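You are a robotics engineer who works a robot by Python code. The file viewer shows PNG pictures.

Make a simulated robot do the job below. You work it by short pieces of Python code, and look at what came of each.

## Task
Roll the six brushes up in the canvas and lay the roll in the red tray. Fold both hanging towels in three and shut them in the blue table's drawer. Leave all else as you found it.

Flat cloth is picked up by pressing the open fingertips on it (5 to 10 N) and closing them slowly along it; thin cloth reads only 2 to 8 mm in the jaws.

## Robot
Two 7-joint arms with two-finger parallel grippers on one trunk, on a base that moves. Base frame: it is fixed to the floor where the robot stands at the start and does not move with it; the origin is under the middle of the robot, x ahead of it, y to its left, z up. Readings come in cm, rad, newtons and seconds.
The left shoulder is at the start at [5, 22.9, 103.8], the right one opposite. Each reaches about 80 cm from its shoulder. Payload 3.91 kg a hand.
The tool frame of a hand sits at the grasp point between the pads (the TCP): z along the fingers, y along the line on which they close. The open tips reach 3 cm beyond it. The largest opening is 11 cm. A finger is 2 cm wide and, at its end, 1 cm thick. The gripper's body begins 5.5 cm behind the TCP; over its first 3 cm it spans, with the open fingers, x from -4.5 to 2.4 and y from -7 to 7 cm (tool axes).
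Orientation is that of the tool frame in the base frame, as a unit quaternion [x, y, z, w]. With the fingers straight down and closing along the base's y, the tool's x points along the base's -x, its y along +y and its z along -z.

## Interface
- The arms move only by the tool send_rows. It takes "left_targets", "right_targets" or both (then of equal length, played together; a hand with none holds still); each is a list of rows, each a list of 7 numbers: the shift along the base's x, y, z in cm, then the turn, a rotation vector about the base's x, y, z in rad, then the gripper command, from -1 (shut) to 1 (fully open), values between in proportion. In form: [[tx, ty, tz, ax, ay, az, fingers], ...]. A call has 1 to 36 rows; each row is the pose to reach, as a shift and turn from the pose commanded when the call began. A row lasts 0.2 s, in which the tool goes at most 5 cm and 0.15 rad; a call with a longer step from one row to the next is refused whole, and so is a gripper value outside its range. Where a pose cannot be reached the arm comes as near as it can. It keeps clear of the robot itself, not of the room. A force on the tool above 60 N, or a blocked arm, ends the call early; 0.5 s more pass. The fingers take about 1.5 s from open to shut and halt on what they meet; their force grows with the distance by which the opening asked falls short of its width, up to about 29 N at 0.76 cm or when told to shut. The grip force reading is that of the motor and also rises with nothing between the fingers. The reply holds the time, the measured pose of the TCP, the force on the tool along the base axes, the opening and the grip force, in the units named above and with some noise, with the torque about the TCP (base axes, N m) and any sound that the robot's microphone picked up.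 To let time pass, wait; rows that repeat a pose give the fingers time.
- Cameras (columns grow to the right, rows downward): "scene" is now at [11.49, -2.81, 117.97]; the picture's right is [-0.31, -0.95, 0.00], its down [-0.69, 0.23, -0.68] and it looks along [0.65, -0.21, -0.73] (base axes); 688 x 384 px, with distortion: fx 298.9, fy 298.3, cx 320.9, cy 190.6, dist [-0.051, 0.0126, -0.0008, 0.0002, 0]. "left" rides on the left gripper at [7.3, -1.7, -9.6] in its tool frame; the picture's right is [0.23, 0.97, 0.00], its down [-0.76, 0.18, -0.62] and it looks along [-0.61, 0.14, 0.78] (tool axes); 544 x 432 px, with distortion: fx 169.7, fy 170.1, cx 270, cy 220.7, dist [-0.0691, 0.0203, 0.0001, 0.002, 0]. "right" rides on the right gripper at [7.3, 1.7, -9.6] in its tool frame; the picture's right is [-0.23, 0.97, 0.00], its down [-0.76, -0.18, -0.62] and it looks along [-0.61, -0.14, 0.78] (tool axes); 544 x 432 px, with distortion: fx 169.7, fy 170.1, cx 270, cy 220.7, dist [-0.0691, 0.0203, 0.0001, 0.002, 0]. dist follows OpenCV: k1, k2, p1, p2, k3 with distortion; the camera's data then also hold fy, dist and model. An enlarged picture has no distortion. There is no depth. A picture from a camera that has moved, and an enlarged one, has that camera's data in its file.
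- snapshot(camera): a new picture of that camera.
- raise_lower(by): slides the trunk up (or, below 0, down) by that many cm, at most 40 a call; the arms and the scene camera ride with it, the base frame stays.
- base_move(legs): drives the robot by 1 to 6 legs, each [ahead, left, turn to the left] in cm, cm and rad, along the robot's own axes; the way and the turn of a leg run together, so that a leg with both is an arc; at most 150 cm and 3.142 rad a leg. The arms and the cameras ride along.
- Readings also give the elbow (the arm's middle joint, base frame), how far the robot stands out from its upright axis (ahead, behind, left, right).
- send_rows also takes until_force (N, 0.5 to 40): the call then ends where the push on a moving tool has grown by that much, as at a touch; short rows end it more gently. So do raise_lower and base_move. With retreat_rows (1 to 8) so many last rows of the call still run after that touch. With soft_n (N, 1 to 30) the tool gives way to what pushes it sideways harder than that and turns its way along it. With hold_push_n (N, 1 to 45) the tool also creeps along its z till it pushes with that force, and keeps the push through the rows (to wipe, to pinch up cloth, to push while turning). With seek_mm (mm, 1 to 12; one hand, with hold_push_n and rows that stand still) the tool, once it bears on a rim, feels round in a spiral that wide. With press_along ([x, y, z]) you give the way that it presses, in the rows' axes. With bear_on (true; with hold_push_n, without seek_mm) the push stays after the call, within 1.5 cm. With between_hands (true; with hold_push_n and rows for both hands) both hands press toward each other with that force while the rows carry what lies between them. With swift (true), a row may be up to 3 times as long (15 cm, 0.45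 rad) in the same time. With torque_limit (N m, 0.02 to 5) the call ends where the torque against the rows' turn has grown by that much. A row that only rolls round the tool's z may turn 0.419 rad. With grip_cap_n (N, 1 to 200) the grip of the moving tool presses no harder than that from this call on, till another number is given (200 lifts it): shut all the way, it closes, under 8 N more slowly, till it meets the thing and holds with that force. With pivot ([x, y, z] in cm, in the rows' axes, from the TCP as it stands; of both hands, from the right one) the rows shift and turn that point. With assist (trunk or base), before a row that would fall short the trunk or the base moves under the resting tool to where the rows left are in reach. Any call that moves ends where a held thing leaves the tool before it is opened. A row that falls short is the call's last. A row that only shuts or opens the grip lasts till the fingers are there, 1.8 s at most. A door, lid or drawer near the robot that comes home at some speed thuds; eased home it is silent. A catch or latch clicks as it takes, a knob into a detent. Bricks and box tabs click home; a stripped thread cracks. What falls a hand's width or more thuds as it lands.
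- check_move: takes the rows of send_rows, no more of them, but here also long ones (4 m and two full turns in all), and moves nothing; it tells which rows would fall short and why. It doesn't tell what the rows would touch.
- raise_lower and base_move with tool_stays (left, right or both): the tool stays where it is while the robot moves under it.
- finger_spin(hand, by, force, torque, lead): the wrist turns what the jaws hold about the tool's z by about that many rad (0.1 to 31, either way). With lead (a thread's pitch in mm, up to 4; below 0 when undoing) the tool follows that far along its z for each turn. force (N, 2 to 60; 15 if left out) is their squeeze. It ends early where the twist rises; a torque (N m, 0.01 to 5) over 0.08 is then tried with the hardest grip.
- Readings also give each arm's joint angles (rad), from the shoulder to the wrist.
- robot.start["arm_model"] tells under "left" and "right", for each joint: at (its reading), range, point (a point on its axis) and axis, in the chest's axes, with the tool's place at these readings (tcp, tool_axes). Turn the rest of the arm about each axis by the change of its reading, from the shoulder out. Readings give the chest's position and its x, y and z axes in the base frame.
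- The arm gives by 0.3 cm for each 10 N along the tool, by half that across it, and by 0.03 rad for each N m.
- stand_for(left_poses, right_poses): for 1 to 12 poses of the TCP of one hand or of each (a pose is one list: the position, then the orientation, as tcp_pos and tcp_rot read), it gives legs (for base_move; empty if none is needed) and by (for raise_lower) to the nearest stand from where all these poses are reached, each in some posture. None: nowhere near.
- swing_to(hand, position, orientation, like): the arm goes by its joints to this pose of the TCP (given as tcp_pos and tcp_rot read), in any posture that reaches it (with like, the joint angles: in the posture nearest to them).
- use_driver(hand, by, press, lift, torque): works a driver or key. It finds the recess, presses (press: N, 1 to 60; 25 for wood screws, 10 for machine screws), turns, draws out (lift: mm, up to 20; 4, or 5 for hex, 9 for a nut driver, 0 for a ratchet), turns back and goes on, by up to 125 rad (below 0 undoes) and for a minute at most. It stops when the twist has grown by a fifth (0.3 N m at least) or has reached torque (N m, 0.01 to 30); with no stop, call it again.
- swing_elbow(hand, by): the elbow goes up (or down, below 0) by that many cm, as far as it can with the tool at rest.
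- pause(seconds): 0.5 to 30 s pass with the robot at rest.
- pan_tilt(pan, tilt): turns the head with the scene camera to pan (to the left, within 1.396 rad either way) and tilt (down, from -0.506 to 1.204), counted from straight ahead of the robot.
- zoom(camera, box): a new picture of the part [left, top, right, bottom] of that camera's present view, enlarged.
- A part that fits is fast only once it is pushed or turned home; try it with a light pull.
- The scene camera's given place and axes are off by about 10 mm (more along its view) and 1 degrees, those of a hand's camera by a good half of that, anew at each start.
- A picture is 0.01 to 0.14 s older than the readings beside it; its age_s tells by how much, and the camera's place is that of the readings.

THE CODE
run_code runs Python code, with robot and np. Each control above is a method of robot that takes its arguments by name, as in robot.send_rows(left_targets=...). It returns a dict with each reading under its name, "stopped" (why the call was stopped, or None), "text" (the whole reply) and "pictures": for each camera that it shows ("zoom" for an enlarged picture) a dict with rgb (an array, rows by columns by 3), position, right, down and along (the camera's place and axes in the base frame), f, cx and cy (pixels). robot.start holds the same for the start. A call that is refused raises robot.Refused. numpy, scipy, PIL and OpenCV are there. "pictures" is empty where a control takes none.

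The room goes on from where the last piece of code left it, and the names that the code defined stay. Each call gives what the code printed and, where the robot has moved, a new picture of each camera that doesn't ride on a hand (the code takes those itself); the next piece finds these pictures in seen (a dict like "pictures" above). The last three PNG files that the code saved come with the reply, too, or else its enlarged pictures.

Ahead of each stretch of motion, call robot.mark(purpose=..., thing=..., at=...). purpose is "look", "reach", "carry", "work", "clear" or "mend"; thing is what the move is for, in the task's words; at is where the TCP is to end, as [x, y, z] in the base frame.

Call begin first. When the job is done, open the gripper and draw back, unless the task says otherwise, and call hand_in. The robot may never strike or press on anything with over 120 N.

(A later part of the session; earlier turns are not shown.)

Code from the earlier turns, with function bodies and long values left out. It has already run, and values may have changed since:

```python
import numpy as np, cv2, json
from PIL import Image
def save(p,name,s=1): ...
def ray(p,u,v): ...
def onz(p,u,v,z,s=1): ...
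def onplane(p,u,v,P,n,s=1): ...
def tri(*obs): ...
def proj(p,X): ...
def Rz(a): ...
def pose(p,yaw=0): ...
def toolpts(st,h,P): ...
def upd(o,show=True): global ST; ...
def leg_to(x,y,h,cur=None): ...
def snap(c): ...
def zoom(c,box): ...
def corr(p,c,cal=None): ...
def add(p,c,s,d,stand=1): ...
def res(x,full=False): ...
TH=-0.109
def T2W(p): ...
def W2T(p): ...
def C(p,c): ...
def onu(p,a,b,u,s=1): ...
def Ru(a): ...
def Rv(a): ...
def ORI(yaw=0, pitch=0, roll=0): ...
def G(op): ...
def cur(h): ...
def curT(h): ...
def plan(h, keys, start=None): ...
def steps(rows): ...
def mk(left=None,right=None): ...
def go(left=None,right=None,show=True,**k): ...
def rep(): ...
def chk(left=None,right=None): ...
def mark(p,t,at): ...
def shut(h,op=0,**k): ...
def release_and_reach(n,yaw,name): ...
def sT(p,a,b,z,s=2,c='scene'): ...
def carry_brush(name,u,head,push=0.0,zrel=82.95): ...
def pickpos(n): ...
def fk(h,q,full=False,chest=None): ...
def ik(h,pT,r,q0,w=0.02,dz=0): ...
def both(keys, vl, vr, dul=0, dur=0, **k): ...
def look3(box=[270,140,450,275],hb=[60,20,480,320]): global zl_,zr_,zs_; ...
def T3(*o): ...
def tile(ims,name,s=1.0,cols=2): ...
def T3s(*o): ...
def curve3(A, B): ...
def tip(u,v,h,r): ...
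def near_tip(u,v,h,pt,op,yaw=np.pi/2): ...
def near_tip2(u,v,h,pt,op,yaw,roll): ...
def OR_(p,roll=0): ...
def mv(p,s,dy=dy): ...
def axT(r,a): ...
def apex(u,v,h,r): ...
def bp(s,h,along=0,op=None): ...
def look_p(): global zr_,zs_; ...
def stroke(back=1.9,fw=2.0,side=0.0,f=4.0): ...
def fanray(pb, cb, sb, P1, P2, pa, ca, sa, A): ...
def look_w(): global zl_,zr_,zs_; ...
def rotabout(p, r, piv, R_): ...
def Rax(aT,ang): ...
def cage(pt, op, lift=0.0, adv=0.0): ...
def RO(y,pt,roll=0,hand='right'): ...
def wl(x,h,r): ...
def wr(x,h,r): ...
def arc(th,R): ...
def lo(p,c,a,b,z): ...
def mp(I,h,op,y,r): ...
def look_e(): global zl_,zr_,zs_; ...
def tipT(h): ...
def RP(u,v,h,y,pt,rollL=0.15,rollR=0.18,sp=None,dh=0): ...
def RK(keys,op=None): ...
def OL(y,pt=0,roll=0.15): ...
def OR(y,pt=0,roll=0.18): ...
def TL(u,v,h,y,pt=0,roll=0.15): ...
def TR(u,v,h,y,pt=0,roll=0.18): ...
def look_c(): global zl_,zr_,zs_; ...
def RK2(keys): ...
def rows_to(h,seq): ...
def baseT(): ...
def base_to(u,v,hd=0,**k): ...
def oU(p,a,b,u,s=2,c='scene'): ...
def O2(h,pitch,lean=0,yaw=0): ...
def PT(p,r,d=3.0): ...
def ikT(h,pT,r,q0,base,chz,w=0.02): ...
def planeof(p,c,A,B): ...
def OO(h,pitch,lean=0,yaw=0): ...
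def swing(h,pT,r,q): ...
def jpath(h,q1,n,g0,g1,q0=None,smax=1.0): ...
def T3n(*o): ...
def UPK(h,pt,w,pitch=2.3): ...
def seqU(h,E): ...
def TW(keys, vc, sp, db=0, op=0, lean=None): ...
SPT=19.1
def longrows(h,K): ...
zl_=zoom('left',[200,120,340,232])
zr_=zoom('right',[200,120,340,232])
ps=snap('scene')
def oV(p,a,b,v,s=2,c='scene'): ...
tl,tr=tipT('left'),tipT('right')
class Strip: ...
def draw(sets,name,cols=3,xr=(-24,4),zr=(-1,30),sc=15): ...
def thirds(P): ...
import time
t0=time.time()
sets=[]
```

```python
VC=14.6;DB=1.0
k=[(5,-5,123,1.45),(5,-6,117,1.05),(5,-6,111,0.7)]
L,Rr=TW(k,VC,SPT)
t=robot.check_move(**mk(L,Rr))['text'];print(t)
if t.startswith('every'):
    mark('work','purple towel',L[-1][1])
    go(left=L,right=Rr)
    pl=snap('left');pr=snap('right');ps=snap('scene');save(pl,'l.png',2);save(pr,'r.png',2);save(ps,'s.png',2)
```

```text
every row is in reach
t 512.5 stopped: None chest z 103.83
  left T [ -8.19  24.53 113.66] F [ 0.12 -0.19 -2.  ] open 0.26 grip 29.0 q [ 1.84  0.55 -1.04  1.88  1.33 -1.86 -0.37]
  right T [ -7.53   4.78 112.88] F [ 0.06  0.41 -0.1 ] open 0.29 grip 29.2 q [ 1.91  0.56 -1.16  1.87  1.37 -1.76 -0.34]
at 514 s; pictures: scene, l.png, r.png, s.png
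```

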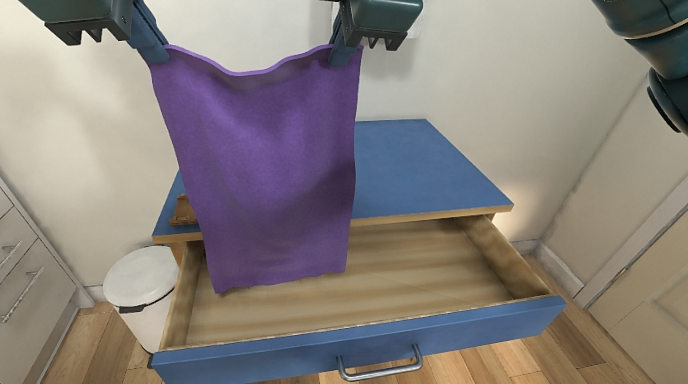

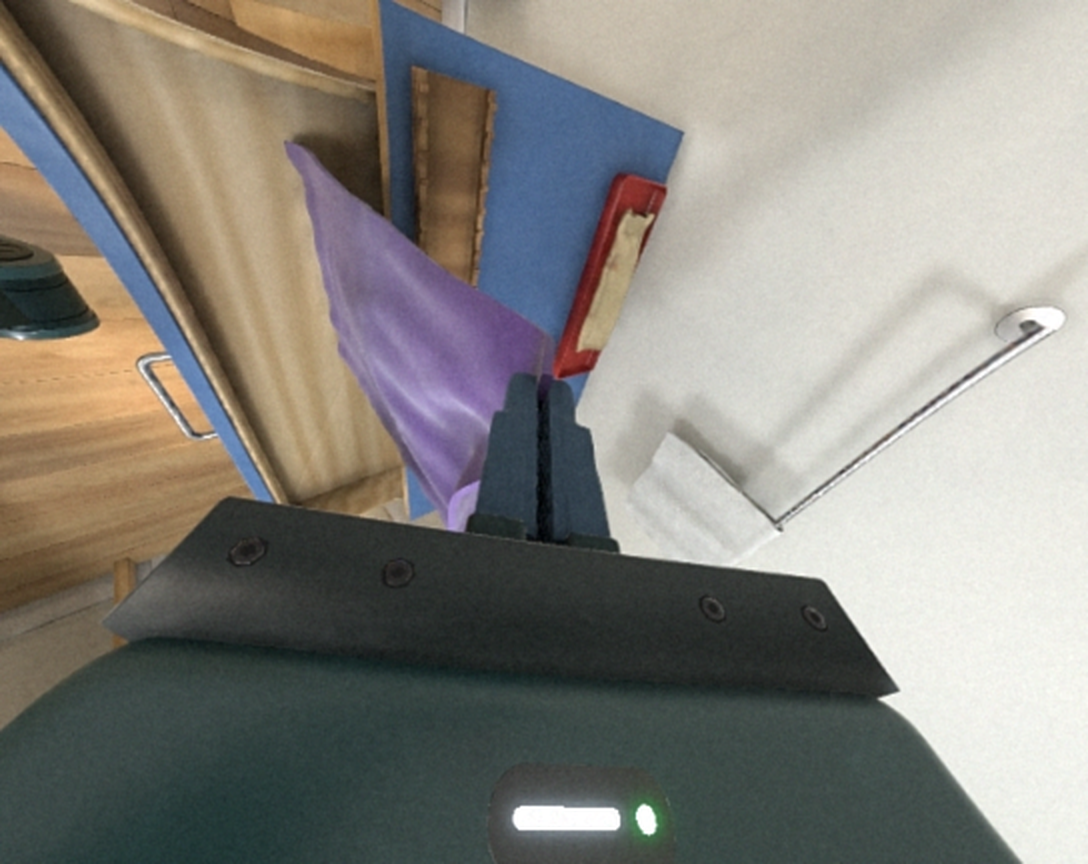

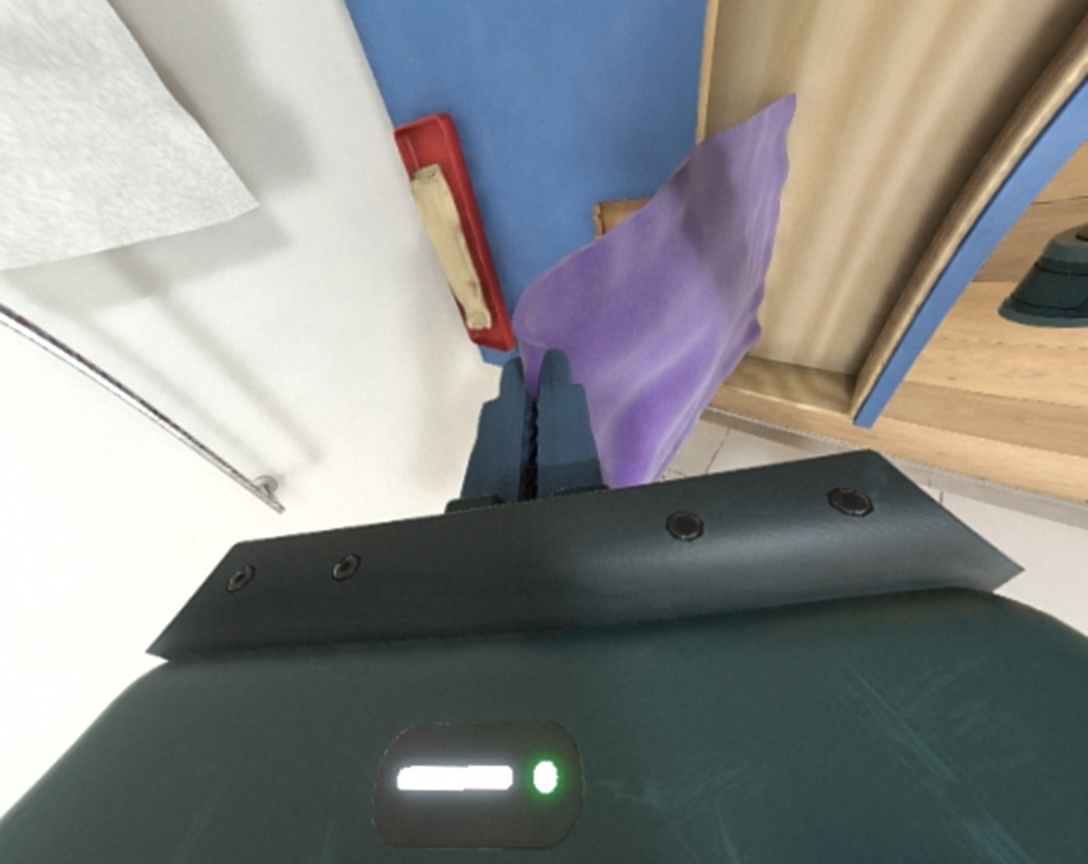

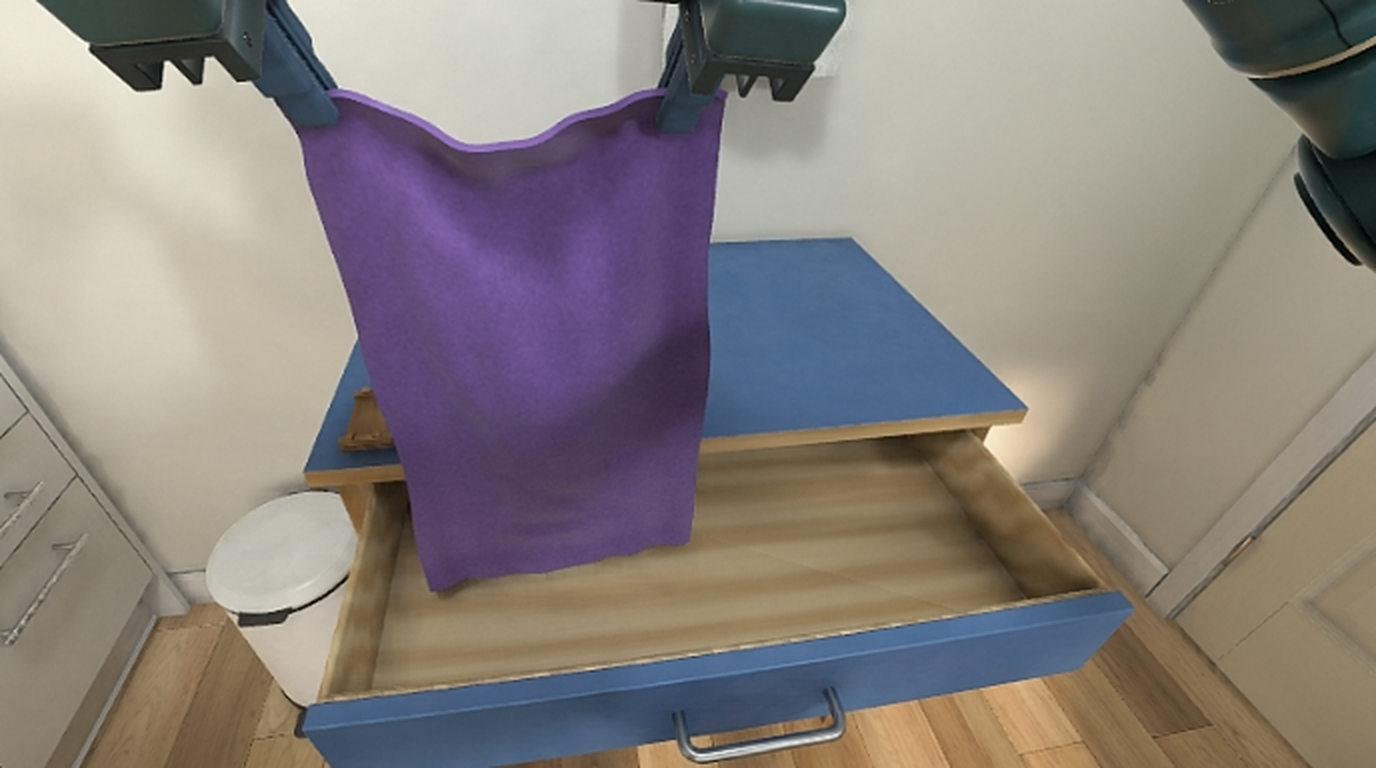

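```python
print('free L',T3n((pl,'left',285,141),(ps,'scene',433,591)))
print('free R',T3n((pr,'right',795,94),(ps,'scene',689,543)))
print('tips',tipT('left'),tipT('right'))
print('rack corner',T3n((pl,'left',413,68),(ps,'scene',340,443)),'table corner',T3n((pl,'left',684,132),(pr,'right',484,360)))
# floor edges: lines along u, solve v,z
def lineU(*o):
    PL=[planeof(p,c,A,B) for p,c,A,B in o];A=np.array([p[0][[1,2]] for p in PL]);b=np.array([p[0]@p[1] for p in PL]);return np.linalg.lstsq(A,b,rcond=None)[0]
print('left floor edge',lineU((pr,'right',(748,356),(853,377)),(ps,'scene',(408,520),(373,685))))
print('right floor edge',lineU((pl,'left',(300,499),(400,468)),(ps,'scene',(915,448),(1020,590))))
print('front inner top',T3n((pr,'right',850,415),(ps,'scene',330,695)))
for u in(-7,-8,-9):print(u,oU(ps,480,148,u),oU(ps,335,95,u),oU(ps,662,92,u))
```

```text
free L (array([-6.84, 25.82, 69.68]), [0.27, 0.27])
free R (array([-5.51,  1.29, 70.74]), [0.09, 0.09])
tips [ -6.26  24.25 111.38] [ -5.62   5.09 110.59]
rack corner (array([ 1.67, 33.21, 81.26]), [0.02, 0.02]) table corner (array([46.41, 36.42, 77.67]), [0.26, 0.26])
left floor edge [30.36 67.63]
right floor edge [-29.37  69.77]
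front inner top (array([-19.61,  30.2 ,  76.64]), [0.13, 0.13])
-7 [ -7.    16.27 109.45] [ -7.    23.16 112.31] [ -7.     6.27 112.22]
-8 [ -8.    16.17 109.73] [ -8.    22.86 112.5 ] [ -8.     6.46 112.42]
-9 [ -9.    16.07 110.01] [ -9.    22.56 112.7 ] [ -9.     6.65 112.61]
at 514 s; pictures: none, as the robot has not moved
```

```python
VC=14.2;SPT=20.4;DB=1.5;ZF=69.0
k=[(4,-3.2,ZF+41.8,0.65),(3,-3.8,ZF+40.4,0.62),(3,-7.0,ZF+38.8,0.6),(6,-14.0,ZF+32.0,0.55)]
L,Rr=TW(k,VC,SPT)
t=robot.check_move(**mk(L,Rr))['text'];print(t)
if t.startswith('every'):
    mark('work','purple towel',L[-1][1])
    go(left=L,right=Rr)
    zl_=zoom('left',[60,0,340,224]);zr_=zoom('right',[210,0,490,224]);zs_=zoom('scene',[130,150,400,350]);save(zl_,'l.png',2);save(zr_,'r.png',2);save(zs_,'s.png',2)
```

```text
every row is in reach
t 517.8 stopped: None chest z 103.9
  left T [-15.88  24.78 104.24] F [ 0.33 -0.27 -1.7 ] open 0.26 grip 29.0 q [ 1.8   0.68 -1.16  2.23  1.5  -1.78 -0.08]
  right T [-15.11   3.85 102.92] F [-0.05  0.5   0.2 ] open 0.29 grip 29.4 q [ 1.82  0.68 -1.24  2.23  1.47 -1.73 -0.07]
at 519 s; pictures: scene, l.png, r.png, s.png
```

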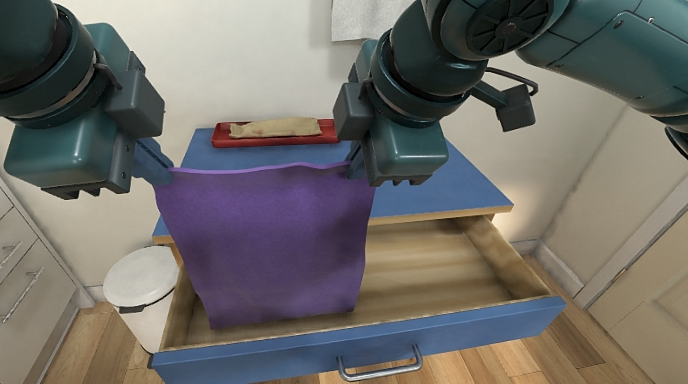

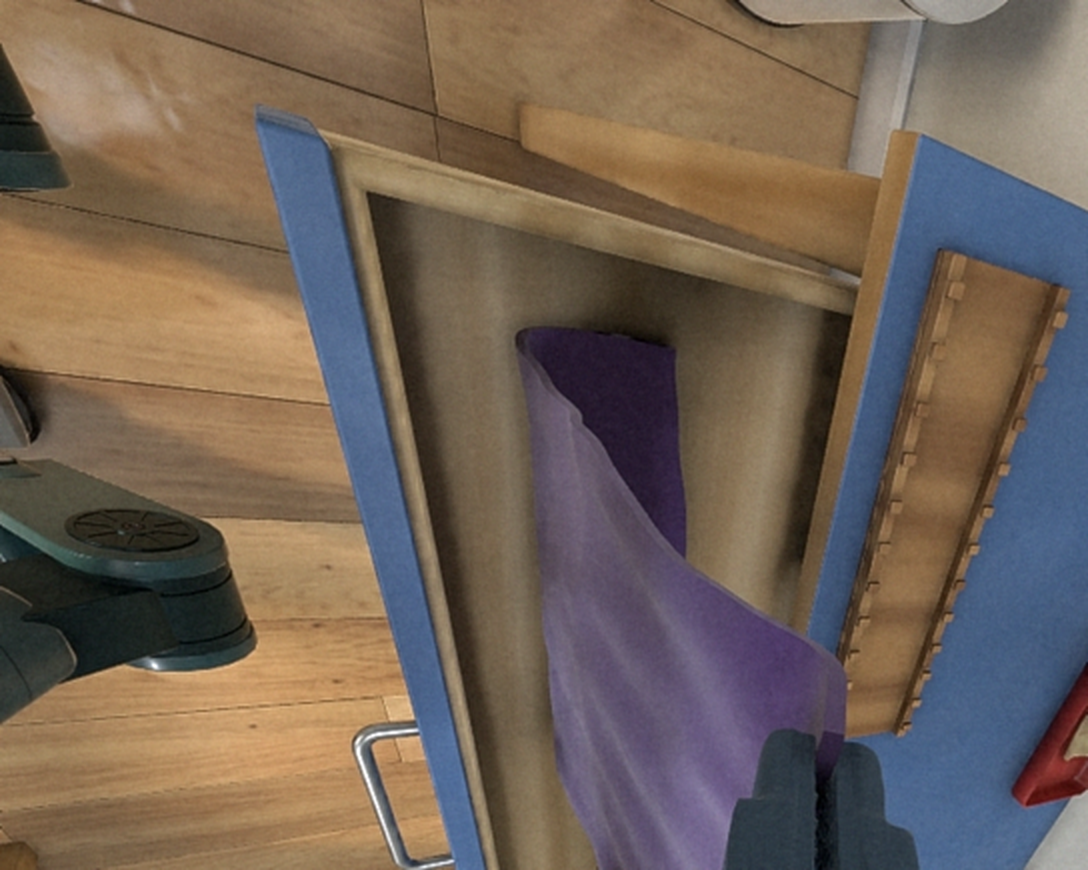

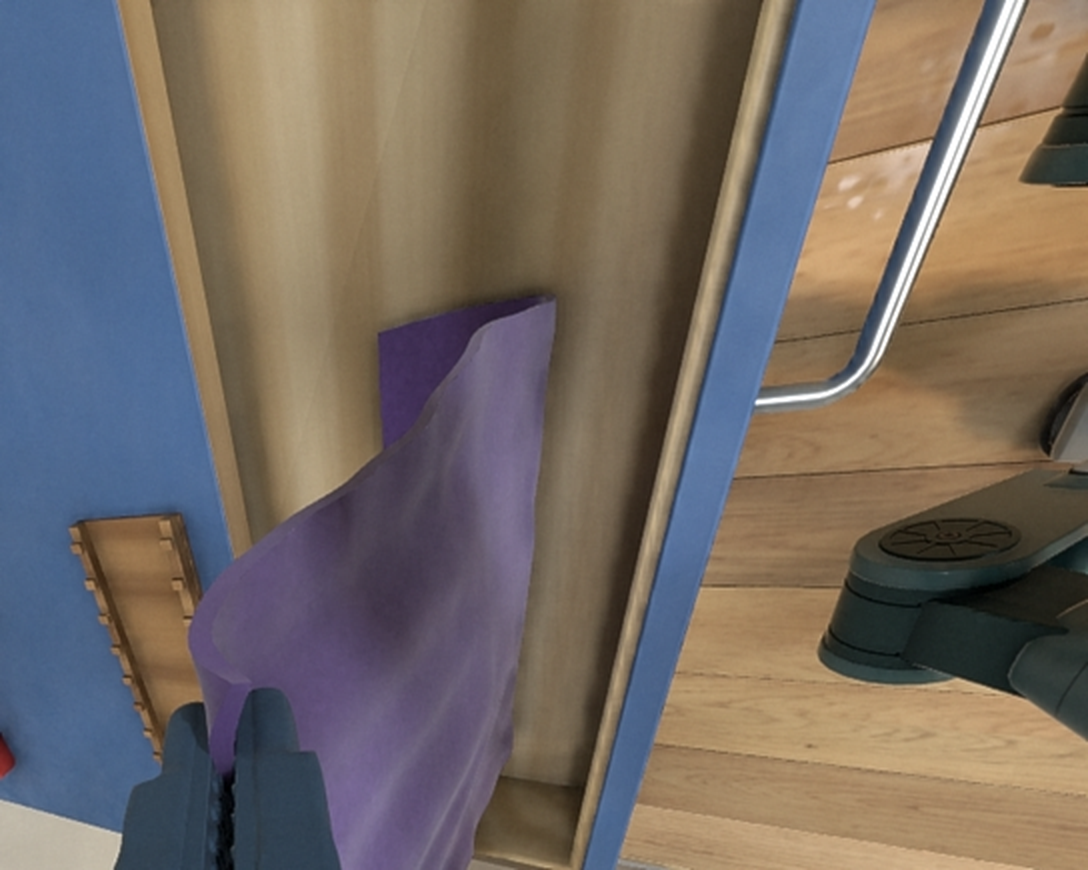

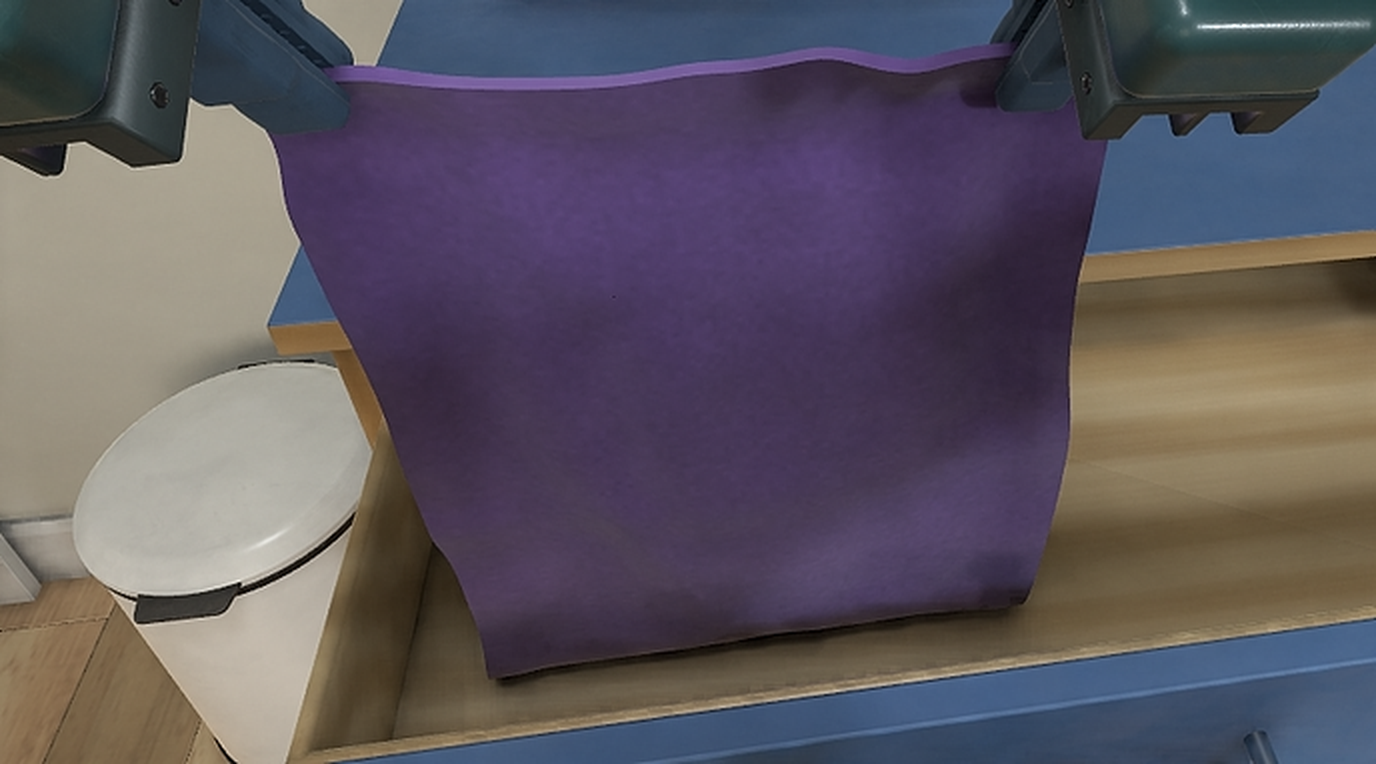

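```python
print('foot L',T3n((zl_,'left',518,338),(zs_,'scene',490,678)),'foot R',T3n((zr_,'right',552,299),(zs_,'scene',1026,600)))
for z in(68.6,69.0,69.4):
    print(z,'free L',sT(zl_,675,348,z,c='left'),'free R',sT(zr_,378,333,z,c='right'),'R floor corner',sT(zr_,586,786,z,c='right'))
print('inner top',sT(zl_,370,193,76.5,c='left'),sT(zl_,484,860,76.5,c='left'),sT(zr_,764,5,76.5,c='right'),sT(zr_,572,865,76.5,c='right'))
print('table corner',sT(zl_,920,135,79.5,c='left'))
print('floor edge',lineU((zr_,'right',(503,776),(586,786)),(zs_,'scene',(430,570),(394,738))))
for c in(1.5,2,2.5,3):
    S=Strip(L=42.5,N=42,c=c);S.start(-3.2,41.8,0.65)
    for w in[(-3.8,40.4,0.62),(-7.0,38.8,0.6),(-14,32,0.55)]: P=S.to(*w)
    i=np.argmin(np.where(P[:,1]<8,P[:,0]+P[:,1],99));print(c,'free',P[-1].round(1),'foot',P[i].round(1),'min u',P[P[:,1]<15,0].min().round(1))
```

```text
foot L (array([-13.92,  25.98,  70.28]), [0.09, 0.09]) foot R (array([-13.72,   1.45,  70.51]), [0.02, 0.02])
68.6 free L [-5.42 26.45 68.6 ] free R [-4.87  1.68 68.6 ] R floor corner [-19.07  29.71  68.6 ]
69.0 free L [-5.57 26.51 69.  ] free R [-5.03  1.64 69.  ] R floor corner [-19.09  29.38  69.  ]
69.4 free L [-5.73 26.57 69.4 ] free R [-5.19  1.59 69.4 ] R floor corner [-19.11  29.06  69.4 ]
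inner top [-19.27  30.15  76.5 ] [-20.23  -2.43  76.5 ] [-19.53  -4.7   76.5 ] [-19.6  30.   76.5]
table corner [ 0.01 36.19 79.5 ]
floor edge [29.96 69.15]
1.5 free [-3.6  0.2] foot [-12.5   0.9] min u -13.7
2 free [-2.2  0.2] foot [-11.1   1. ] min u -13.4
2.5 free [-2.   0.2] foot [-10.9   1.1] min u -13.4
3 free [-1.8  0.2] foot [-10.6   1.2] min u -13.4
at 519 s; pictures: none, as the robot has not moved
```

```python
import copy
def mkS(c,Mf,L=42.0,free=-5.4,at=(-14,32,0.55),bite=2.0):
    S=Strip(L=L,N=56,c=c,Mf=Mf,mu=0.5,bite=bite);S.start(-5,L-bite+1,0.6)
    S.to(-5.5,L-bite,0.6);S.to(-8,L-bite-2,0.6);P=S.to(*at);d=free-P[-1,0]
    S.q[0]+=d;S.sethand(at[0]+d,at[1],at[2]);S.step();P=S.to(*at);return S,P
def thirds(P,L=42):
    n=len(P)-1;h=L/n;i2=int(np.argmax(P[int(n*.15):int(n*.55),0]))+int(n*.15);i1=int(np.argmin(P[int(n*.5):int(n*.9),0]))+int(n*.5)
    return 'top %.1f mid %.1f bot %.1f | hem %.1f far %.1f near %.1f free %.1f H %.1f'%(i2*h,(i1-i2)*h,(n-i1)*h,P[0,0],P[i2,0],P[i1,0],P[-1,0],P[:,1].max())
base={}
for c,Mf in[(1.5,0),(2.0,0),(2.5,0),(2.0,2.0)]:
    S,P=mkS(c,Mf);base[(c,Mf)]=S;print(c,Mf,P[-1].round(1),'u at height 1.4',np.interp(1.4,P[::-1,1][np.argmax(P[::-1,1]>0.3):],P[::-1,0][np.argmax(P[::-1,1]>0.3):]).round(1))
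def trial(W,name='sim.png'):
    sets=[]
    for k,S0 in base.items():
        S=copy.deepcopy(S0);out=[S.to(*w) for w in W];out.append(S.release());sets.append((str(k)+thirds(out[-1],S.L),out));print(sets[-1][0])
    draw(sets,name,cols=2,xr=(-24,6),zr=(-1,24),sc=20)
trial([(-17.5,28.0,0.5),(-13,25,0.45),(-8.5,20,0.4),(-3.8,14,0.3),(-7,11.5,0.3),(-12,7,0.25),(-16.2,2.8,0.2)])
```

```text
1.5 0 [-5.4  0.2] u at height 1.4 -14.2
2.0 0 [-5.4  0.2] u at height 1.4 -14.2
2.5 0 [-5.4  0.2] u at height 1.4 -14.2
2.0 2.0 [-5.4  0.2] u at height 1.4 -14.2
(1.5, 0)top 15.0 mid 14.2 bot 12.8 | hem -18.9 far -4.5 near -17.9 free -5.2 H 1.8
(2.0, 0)top 15.0 mid 14.2 bot 12.8 | hem -18.8 far -4.5 near -17.7 free -5.4 H 2.3
(2.5, 0)top 15.0 mid 14.2 bot 12.8 | hem -18.6 far -4.8 near -17.7 free -5.4 H 2.7
(2.0, 2.0)top 13.5 mid 14.2 bot 14.2 | hem -18.6 far -6.1 near -19.2 free -5.4 H 2.5
at 519 s; pictures: sim.png
```

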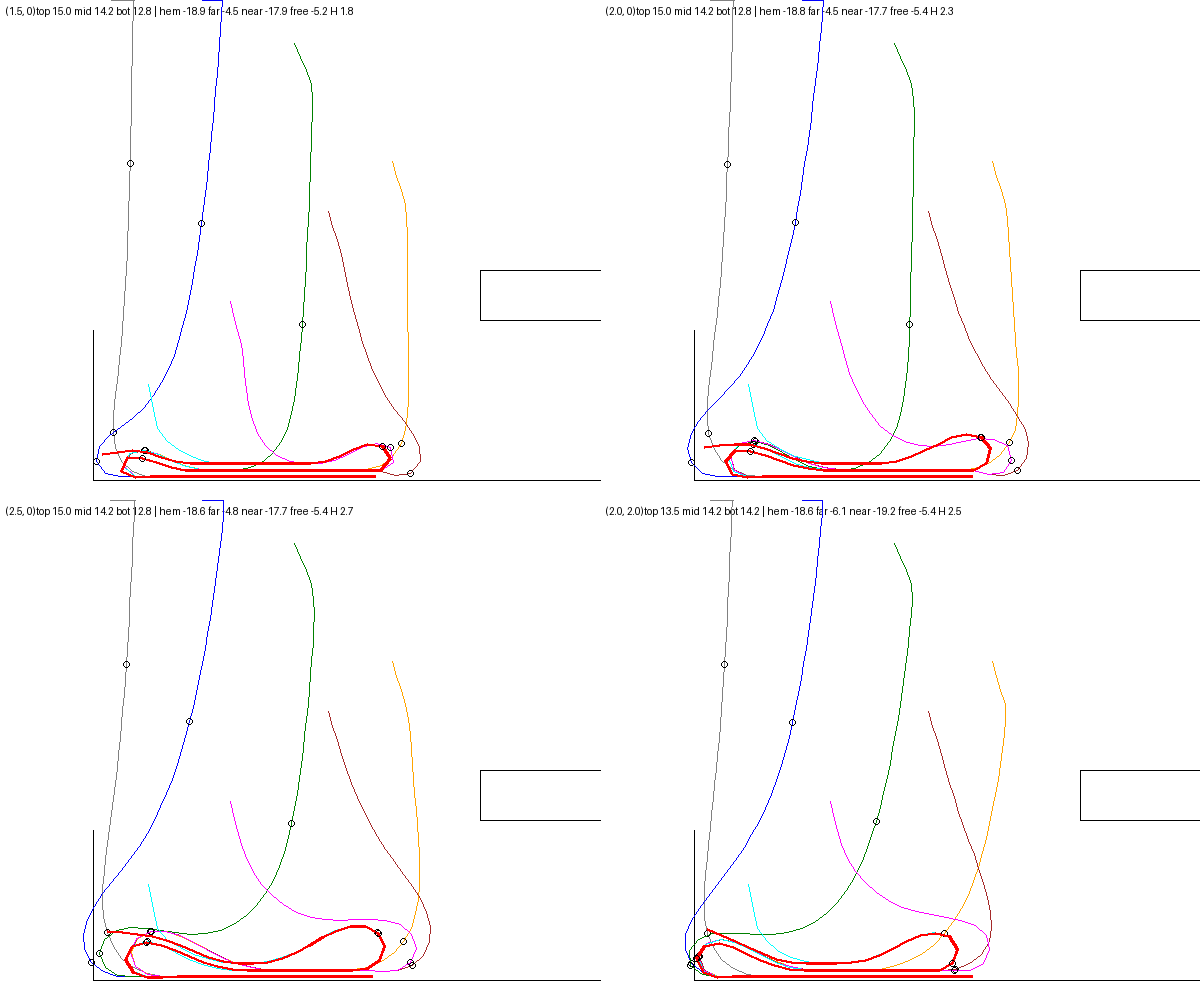

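```python
k=[(3,-16.8,ZF+28.7,0.5),(4,-13,ZF+25.5,0.45),(4,-8.5,ZF+20.3,0.4),(3,-5.6,ZF+16.6,0.33)]
L,Rr=TW(k,VC,SPT)
t=robot.check_move(**mk(L,Rr))['text'];print(t)
if t.startswith('every'):
    mark('work','purple towel',L[-1][1])
    go(left=L,right=Rr)
    zl_=zoom('left',[60,20,340,244]);zr_=zoom('right',[210,0,490,224]);zs_=zoom('scene',[130,150,400,350]);save(zl_,'l.png',2);save(zr_,'r.png',2);save(zs_,'s.png',2)
```

```text
every row is in reach
t 522.3 stopped: None chest z 103.84
  left T [-6.84 24.75 89.11] F [ 0.26 -0.57 -1.2 ] open 0.26 grip 28.9 q [ 1.5   0.66 -1.39  1.94  1.28 -1.53 -0.33]
  right T [-6.3   3.77 87.71] F [-0.26  0.57 -0.3 ] open 0.29 grip 28.9 q [ 1.51  0.66 -1.45  1.93  1.28 -1.46 -0.32]
at 523 s; pictures: scene, l.png, r.png, s.png
```

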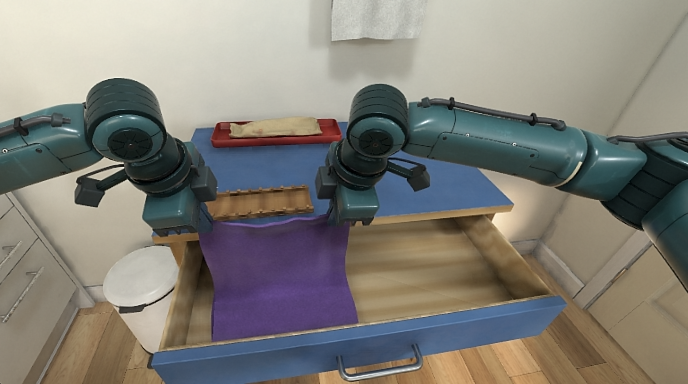

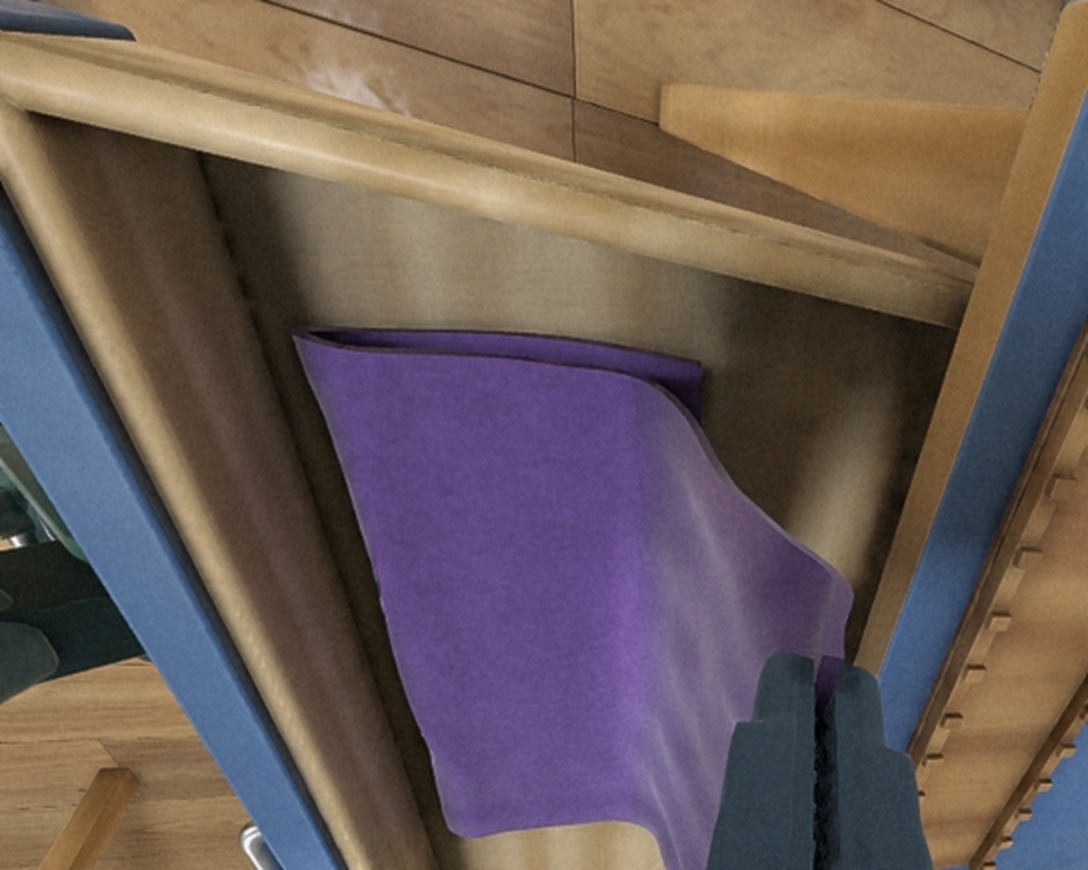

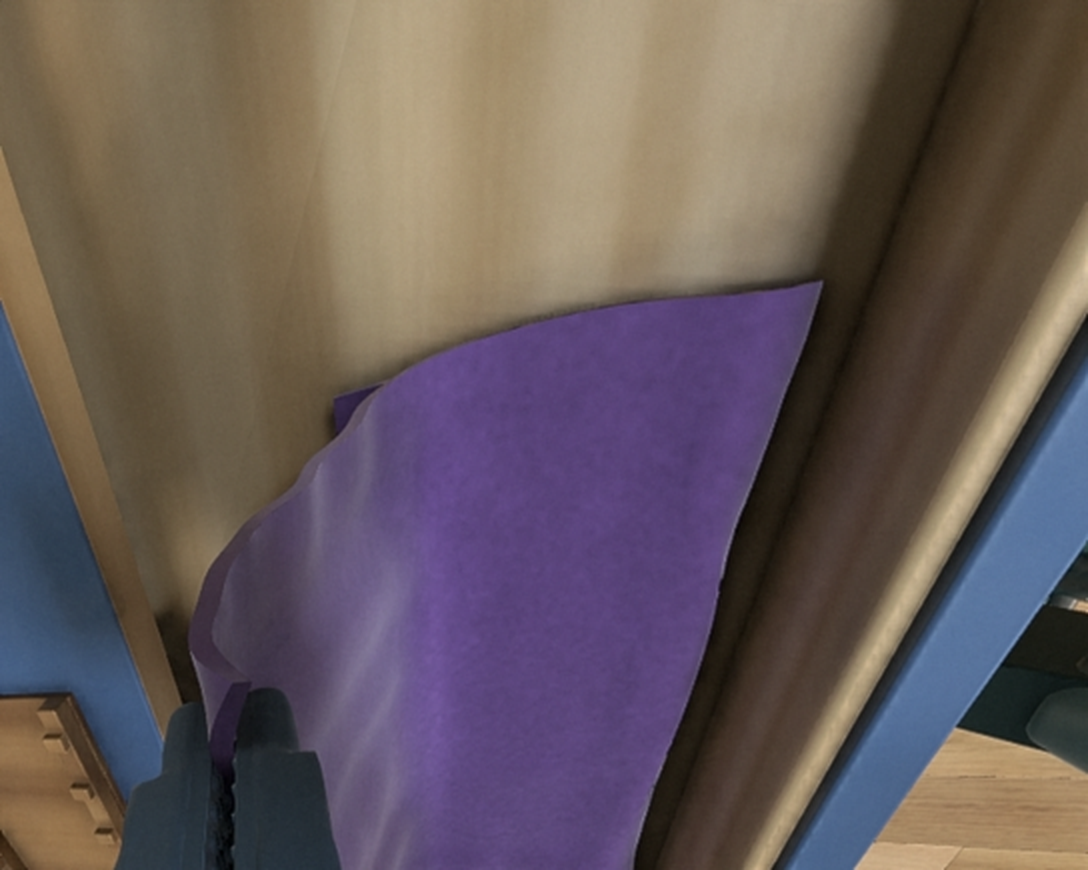

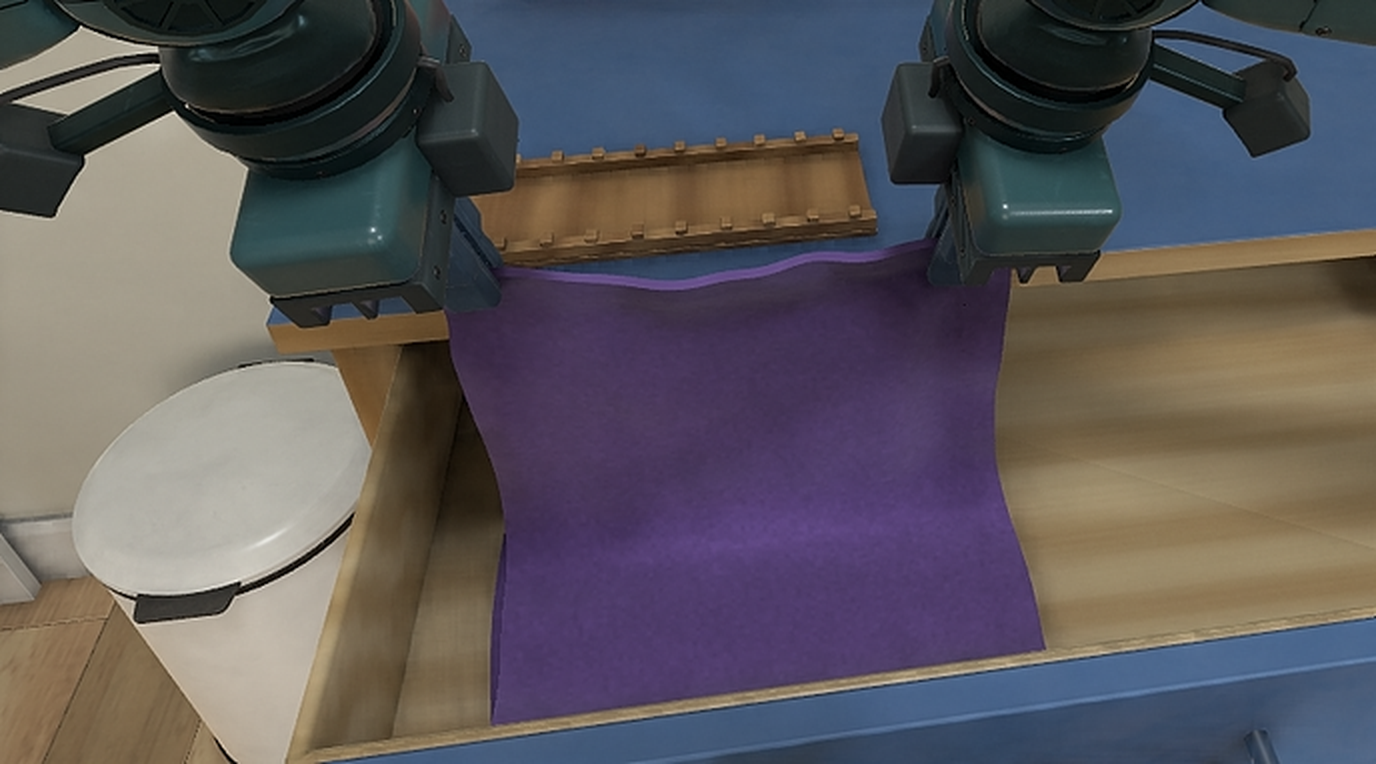

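```python
print('near L',sT(zl_,294,333,70.0,c='left'),'near R',sT(zr_,822,282,70.0,c='right'),sT(zl_,446,826,70.0,c='left'),T3n((zl_,'left',448,828),(zr_,'right',822,282)))
print('near mid',sT(zr_,720,590,70.0,c='right'),sT(zr_,636,860,70.0,c='right'))
print('free L',sT(zl_,700,361,69.3,c='left'),'free R',sT(zr_,334,398,69.3,c='right'),T3n((zl_,'left',700,361),(zs_,'scene',505,533)))
print('wall foot',sT(zl_,240,290,69,c='left'),sT(zr_,880,265,69,c='right'))
S0s={}
for k_,S0 in base.items():
    S=copy.deepcopy(S0)
    for w in[(-16.8,28.7,0.5),(-13,25.5,0.45),(-8.5,20.3,0.4),(-5.6,16.6,0.33)]: P=S.to(*w)
    S0s[k_]=S;print(k_,'near',P[28:,0].min().round(1),'loop h',P[30:,1].max().round(1))
```

```text
near L [-18.07  25.53  70.  ] near R [-17.79   0.9   70.  ] [-18.01   2.1   70.  ] (array([-18.09,   1.03,  69.22]), [0.06, 0.06])
near mid [-17.78   8.93  70.  ] [-17.97  22.6   70.  ]
free L [-5.64 26.57 69.3 ] free R [-4.91  1.44 69.3 ] (array([-5.66, 26.59, 69.07]), [0.09, 0.09])
wall foot [-19.4   26.18  69.  ] [-19.24   0.96  69.  ]
(1.5, 0) near -17.8 loop h 1.5
(2.0, 0) near -17.5 loop h 2.0
(2.5, 0) near -17.4 loop h 2.4
(2.0, 2.0) near -18.9 loop h 2.0
at 523 s; pictures: none, as the robot has not moved
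```

```python
S,P=mkS(1.5,0.2)
for w in[(-16.8,28.7,0.5),(-13,25.5,0.45),(-8.5,20.3,0.4),(-5.6,16.6,0.33)]: P=S.to(*w)
print('near',P[28:,0].min().round(1));S0s[(1.5,0.2)]=S;S0s.pop((2.5,0))
W=[(-3.5,13.7,0.3),(-7,11.2,0.3),(-12,6.7,0.25),(-15.4,3.2,0.2)]
for k_,S0 in S0s.items():
    S=copy.deepcopy(S0);[S.to(*w) for w in W];print(k_,thirds(S.release()))
k=[(3,W[0][0],ZF+W[0][1],W[0][2]),(3,W[1][0],ZF+W[1][1],W[1][2]),(4,W[2][0],ZF+W[2][1],W[2][2]),(2,-14.0,ZF+4.6,0.22)]
L,Rr=TW(k,VC,SPT)
t=robot.check_move(**mk(L,Rr))['text'];print(t)
if t.startswith('every'):
    mark('work','purple towel',L[-1][1])
    go(left=L,right=Rr)
    zl_=zoom('left',[130,40,450,296]);zr_=zoom('right',[100,40,420,296]);zs_=zoom('scene',[130,180,400,380]);save(zl_,'l.png',2);save(zr_,'r.png',2);save(zs_,'s.png',2)
```

```text
near -17.8
(1.5, 0) top 15.0 mid 14.2 bot 12.8 | hem -18.3 far -4.1 near -17.9 free -5.4 H 1.7
(2.0, 0) top 15.0 mid 14.2 bot 12.8 | hem -18.3 far -4.3 near -17.8 free -5.4 H 2.3
(2.0, 2.0) top 13.5 mid 14.2 bot 14.2 | hem -18.1 far -5.7 near -19.0 free -5.4 H 2.4
(1.5, 0.2) top 15.0 mid 14.2 bot 12.8 | hem -18.2 far -4.2 near -18.0 free -5.4 H 1.8
every row is in reach
t 525.8 stopped: None chest z 103.78
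  left T [-14.89  24.82  77.19] F [ 0.67 -0.63 -0.7 ] open 0.26 grip 29.3 q [ 1.27  0.72 -1.53  2.14  1.1  -1.42 -0.16]
  right T [-14.57   3.75  75.82] F [0.33 0.64 0.  ] open 0.29 grip 28.7 q [ 1.29  0.71 -1.6   2.11  1.07 -1.37 -0.14]
at 526 s; pictures: scene, l.png, r.png, s.png
```

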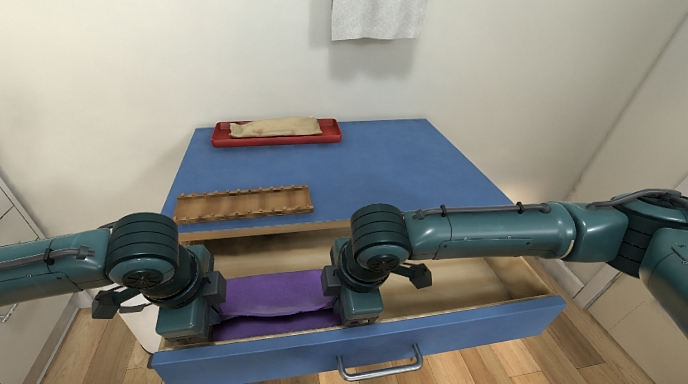

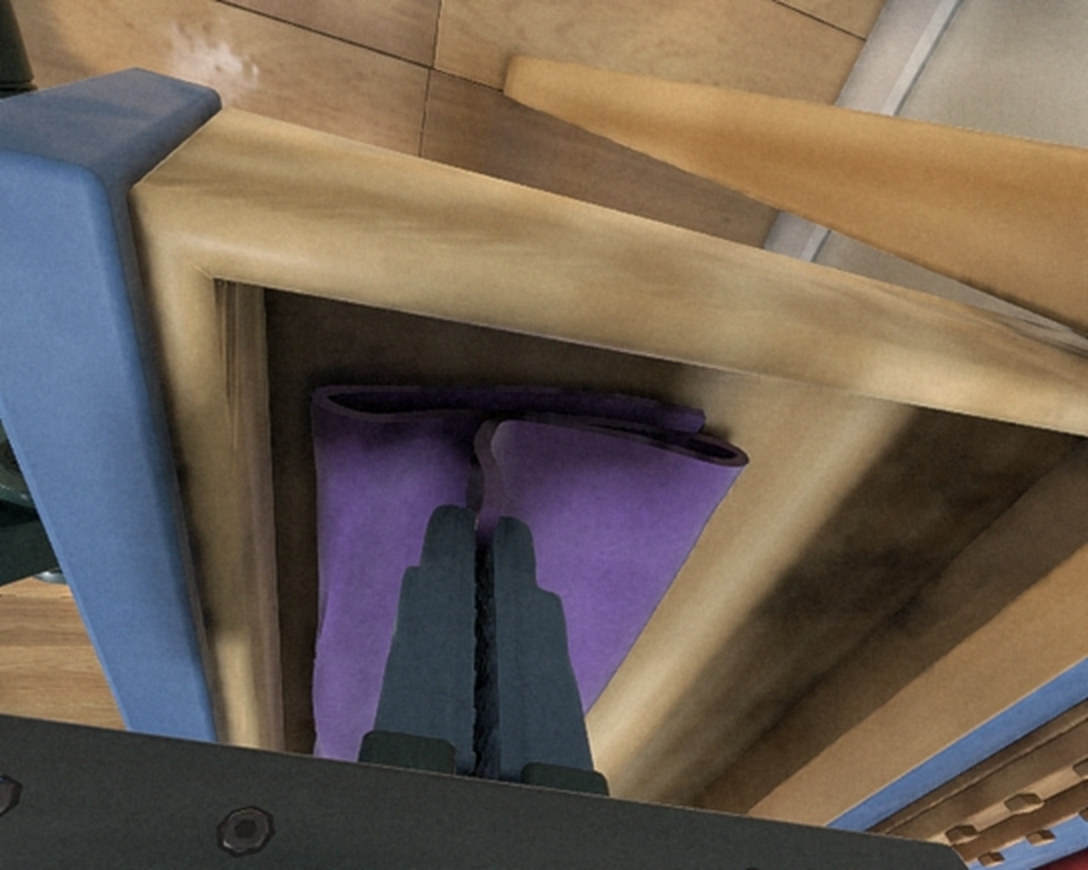

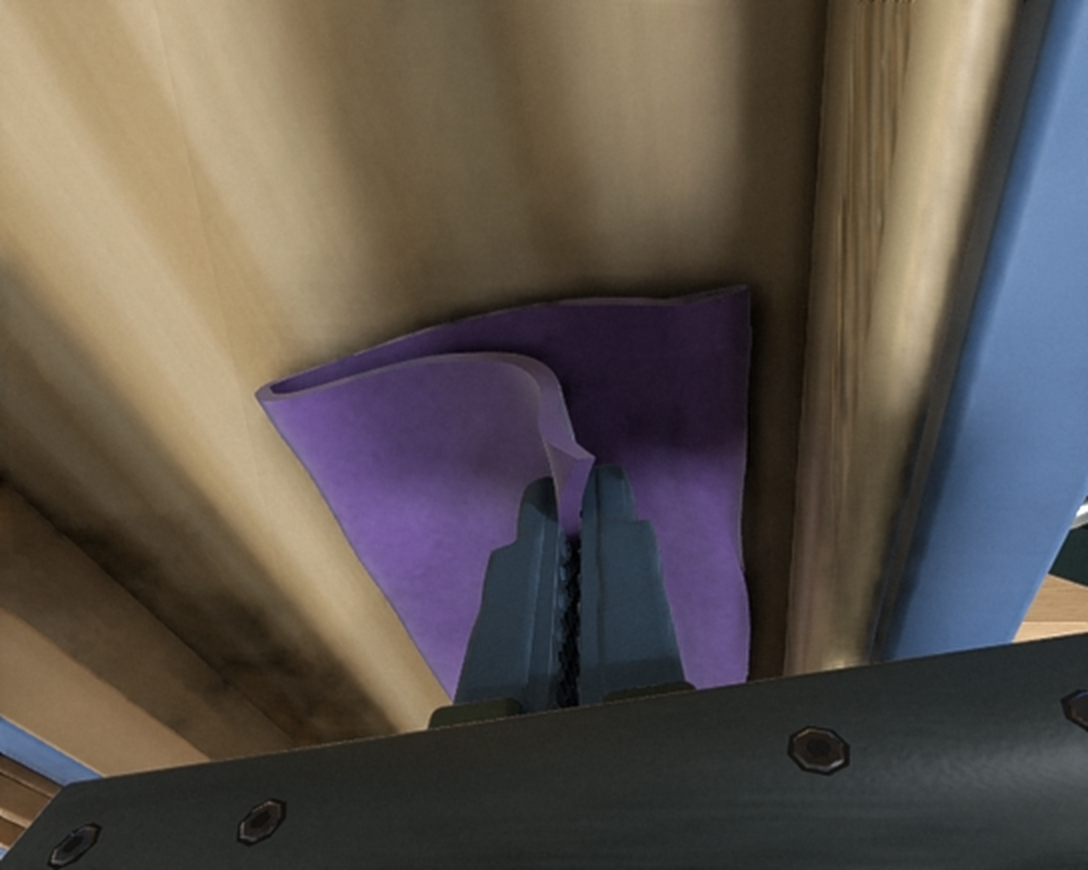

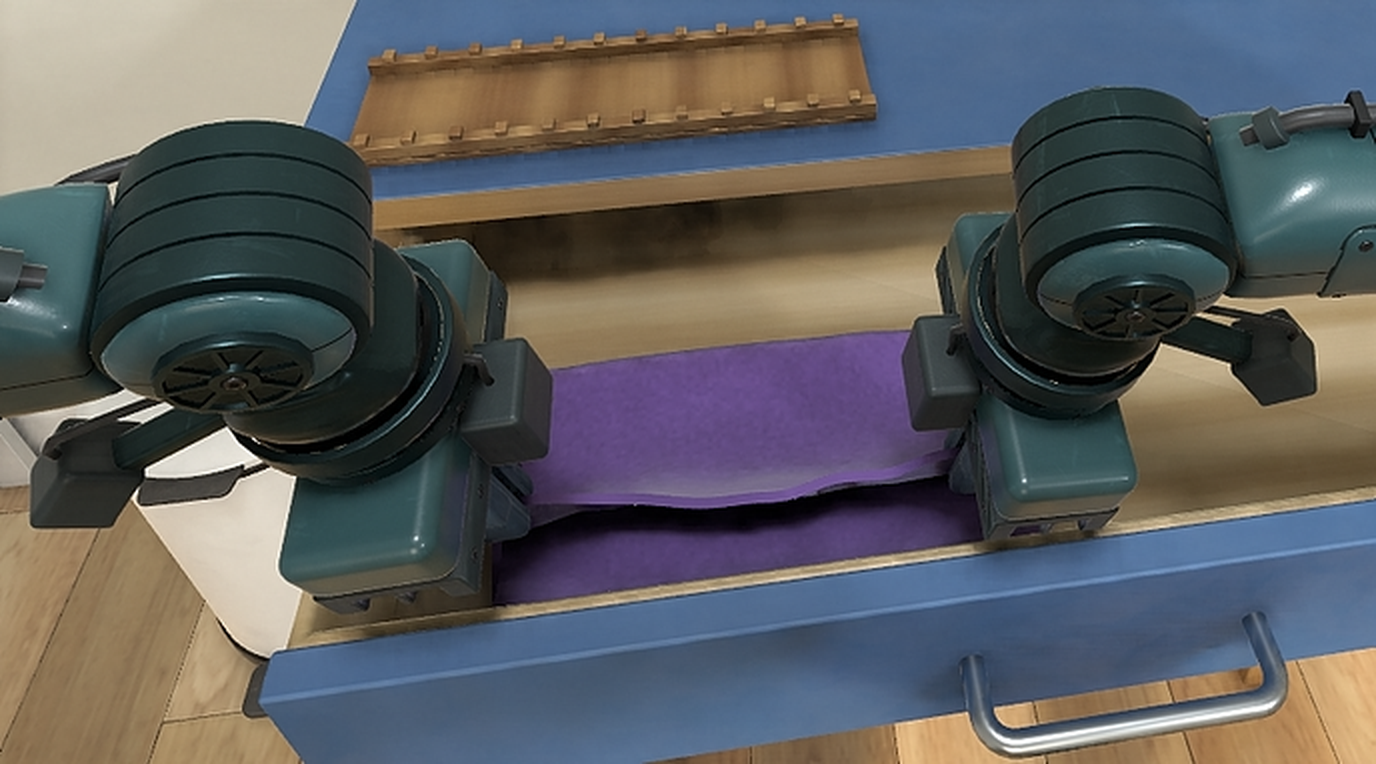

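```python
for z in(69.8,70.3): print('far L',sT(zl_,748,460,z,c='left'),'far R',sT(zr_,256,395,z,c='right'),'near L',sT(zl_,312,395,z,c='left'),'near R',sT(zr_,750,287,z,c='right'))
print('free L',sT(zl_,704,410,69.2,c='left'))
print('scene far',sT(zs_,560,367,70.4),sT(zs_,730,345,70.4),sT(zs_,900,331,70.4))
print('rim',sT(zl_,215,279,76.5,c='left'),sT(zr_,915,5,76.5,c='right'),sT(zr_,843,660,76.5,c='right'))
```

```text
far L [-3.43 25.26 69.8 ] far R [-3.84  1.4  69.8 ] near L [-18.21  25.54  69.8 ] near R [-18.01   0.8   69.8 ]
far L [-3.91 25.5  70.3 ] far R [-4.34  1.23 70.3 ] near L [-18.2   25.77  70.3 ] near R [-18.     0.65  70.3 ]
free L [-5.71 26.51 69.2 ]
scene far [-4.08 23.93 70.4 ] [-3.85 15.16 70.4 ] [-4.14  6.04 70.4 ]
rim [-19.29  30.03  76.5 ] [-19.2   -3.06  76.5 ] [-19.56   5.42  76.5 ]
at 526 s; pictures: none, as the robot has not moved
```

```python
k=[(2,-15.3,ZF+3.1,0.2,0),(1,-15.2,ZF+3.1,0.2,1.5),(2,-15.0,ZF+3.3,0.19,1.5),(3,-15.2,ZF+7.5,0.2,1.6),(3,-15.0,ZF+14,0.3,2.5)]
L,Rr=TW(k,VC,SPT)
t=robot.check_move(**mk(L,Rr))['text'];print(t)
if t.startswith('every'):
    mark('clear','purple towel',L[-1][1])
    go(left=L,right=Rr)
    zl_=zoom('left',[110,20,430,276]);zr_=zoom('right',[120,20,440,276]);zs_=zoom('scene',[130,180,400,380]);save(zl_,'l.png',2);save(zr_,'r.png',2);save(zs_,'s.png',2)
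```

```text
every row is in reach
t 528.5 stopped: None chest z 103.94
  left T [-16.09  24.78  86.65] F [ 0.44 -0.35 -1.4 ] open 2.5 grip 0.1 q [ 1.45  0.73 -1.41  2.27  1.25 -1.57 -0.08]
  right T [-15.7    3.78  85.15] F [0.39 0.14 0.  ] open 2.52 grip 0.0 q [ 1.45  0.72 -1.46  2.25  1.22 -1.54 -0.07]
at 528 s; pictures: scene, l.png, r.png, s.png
```

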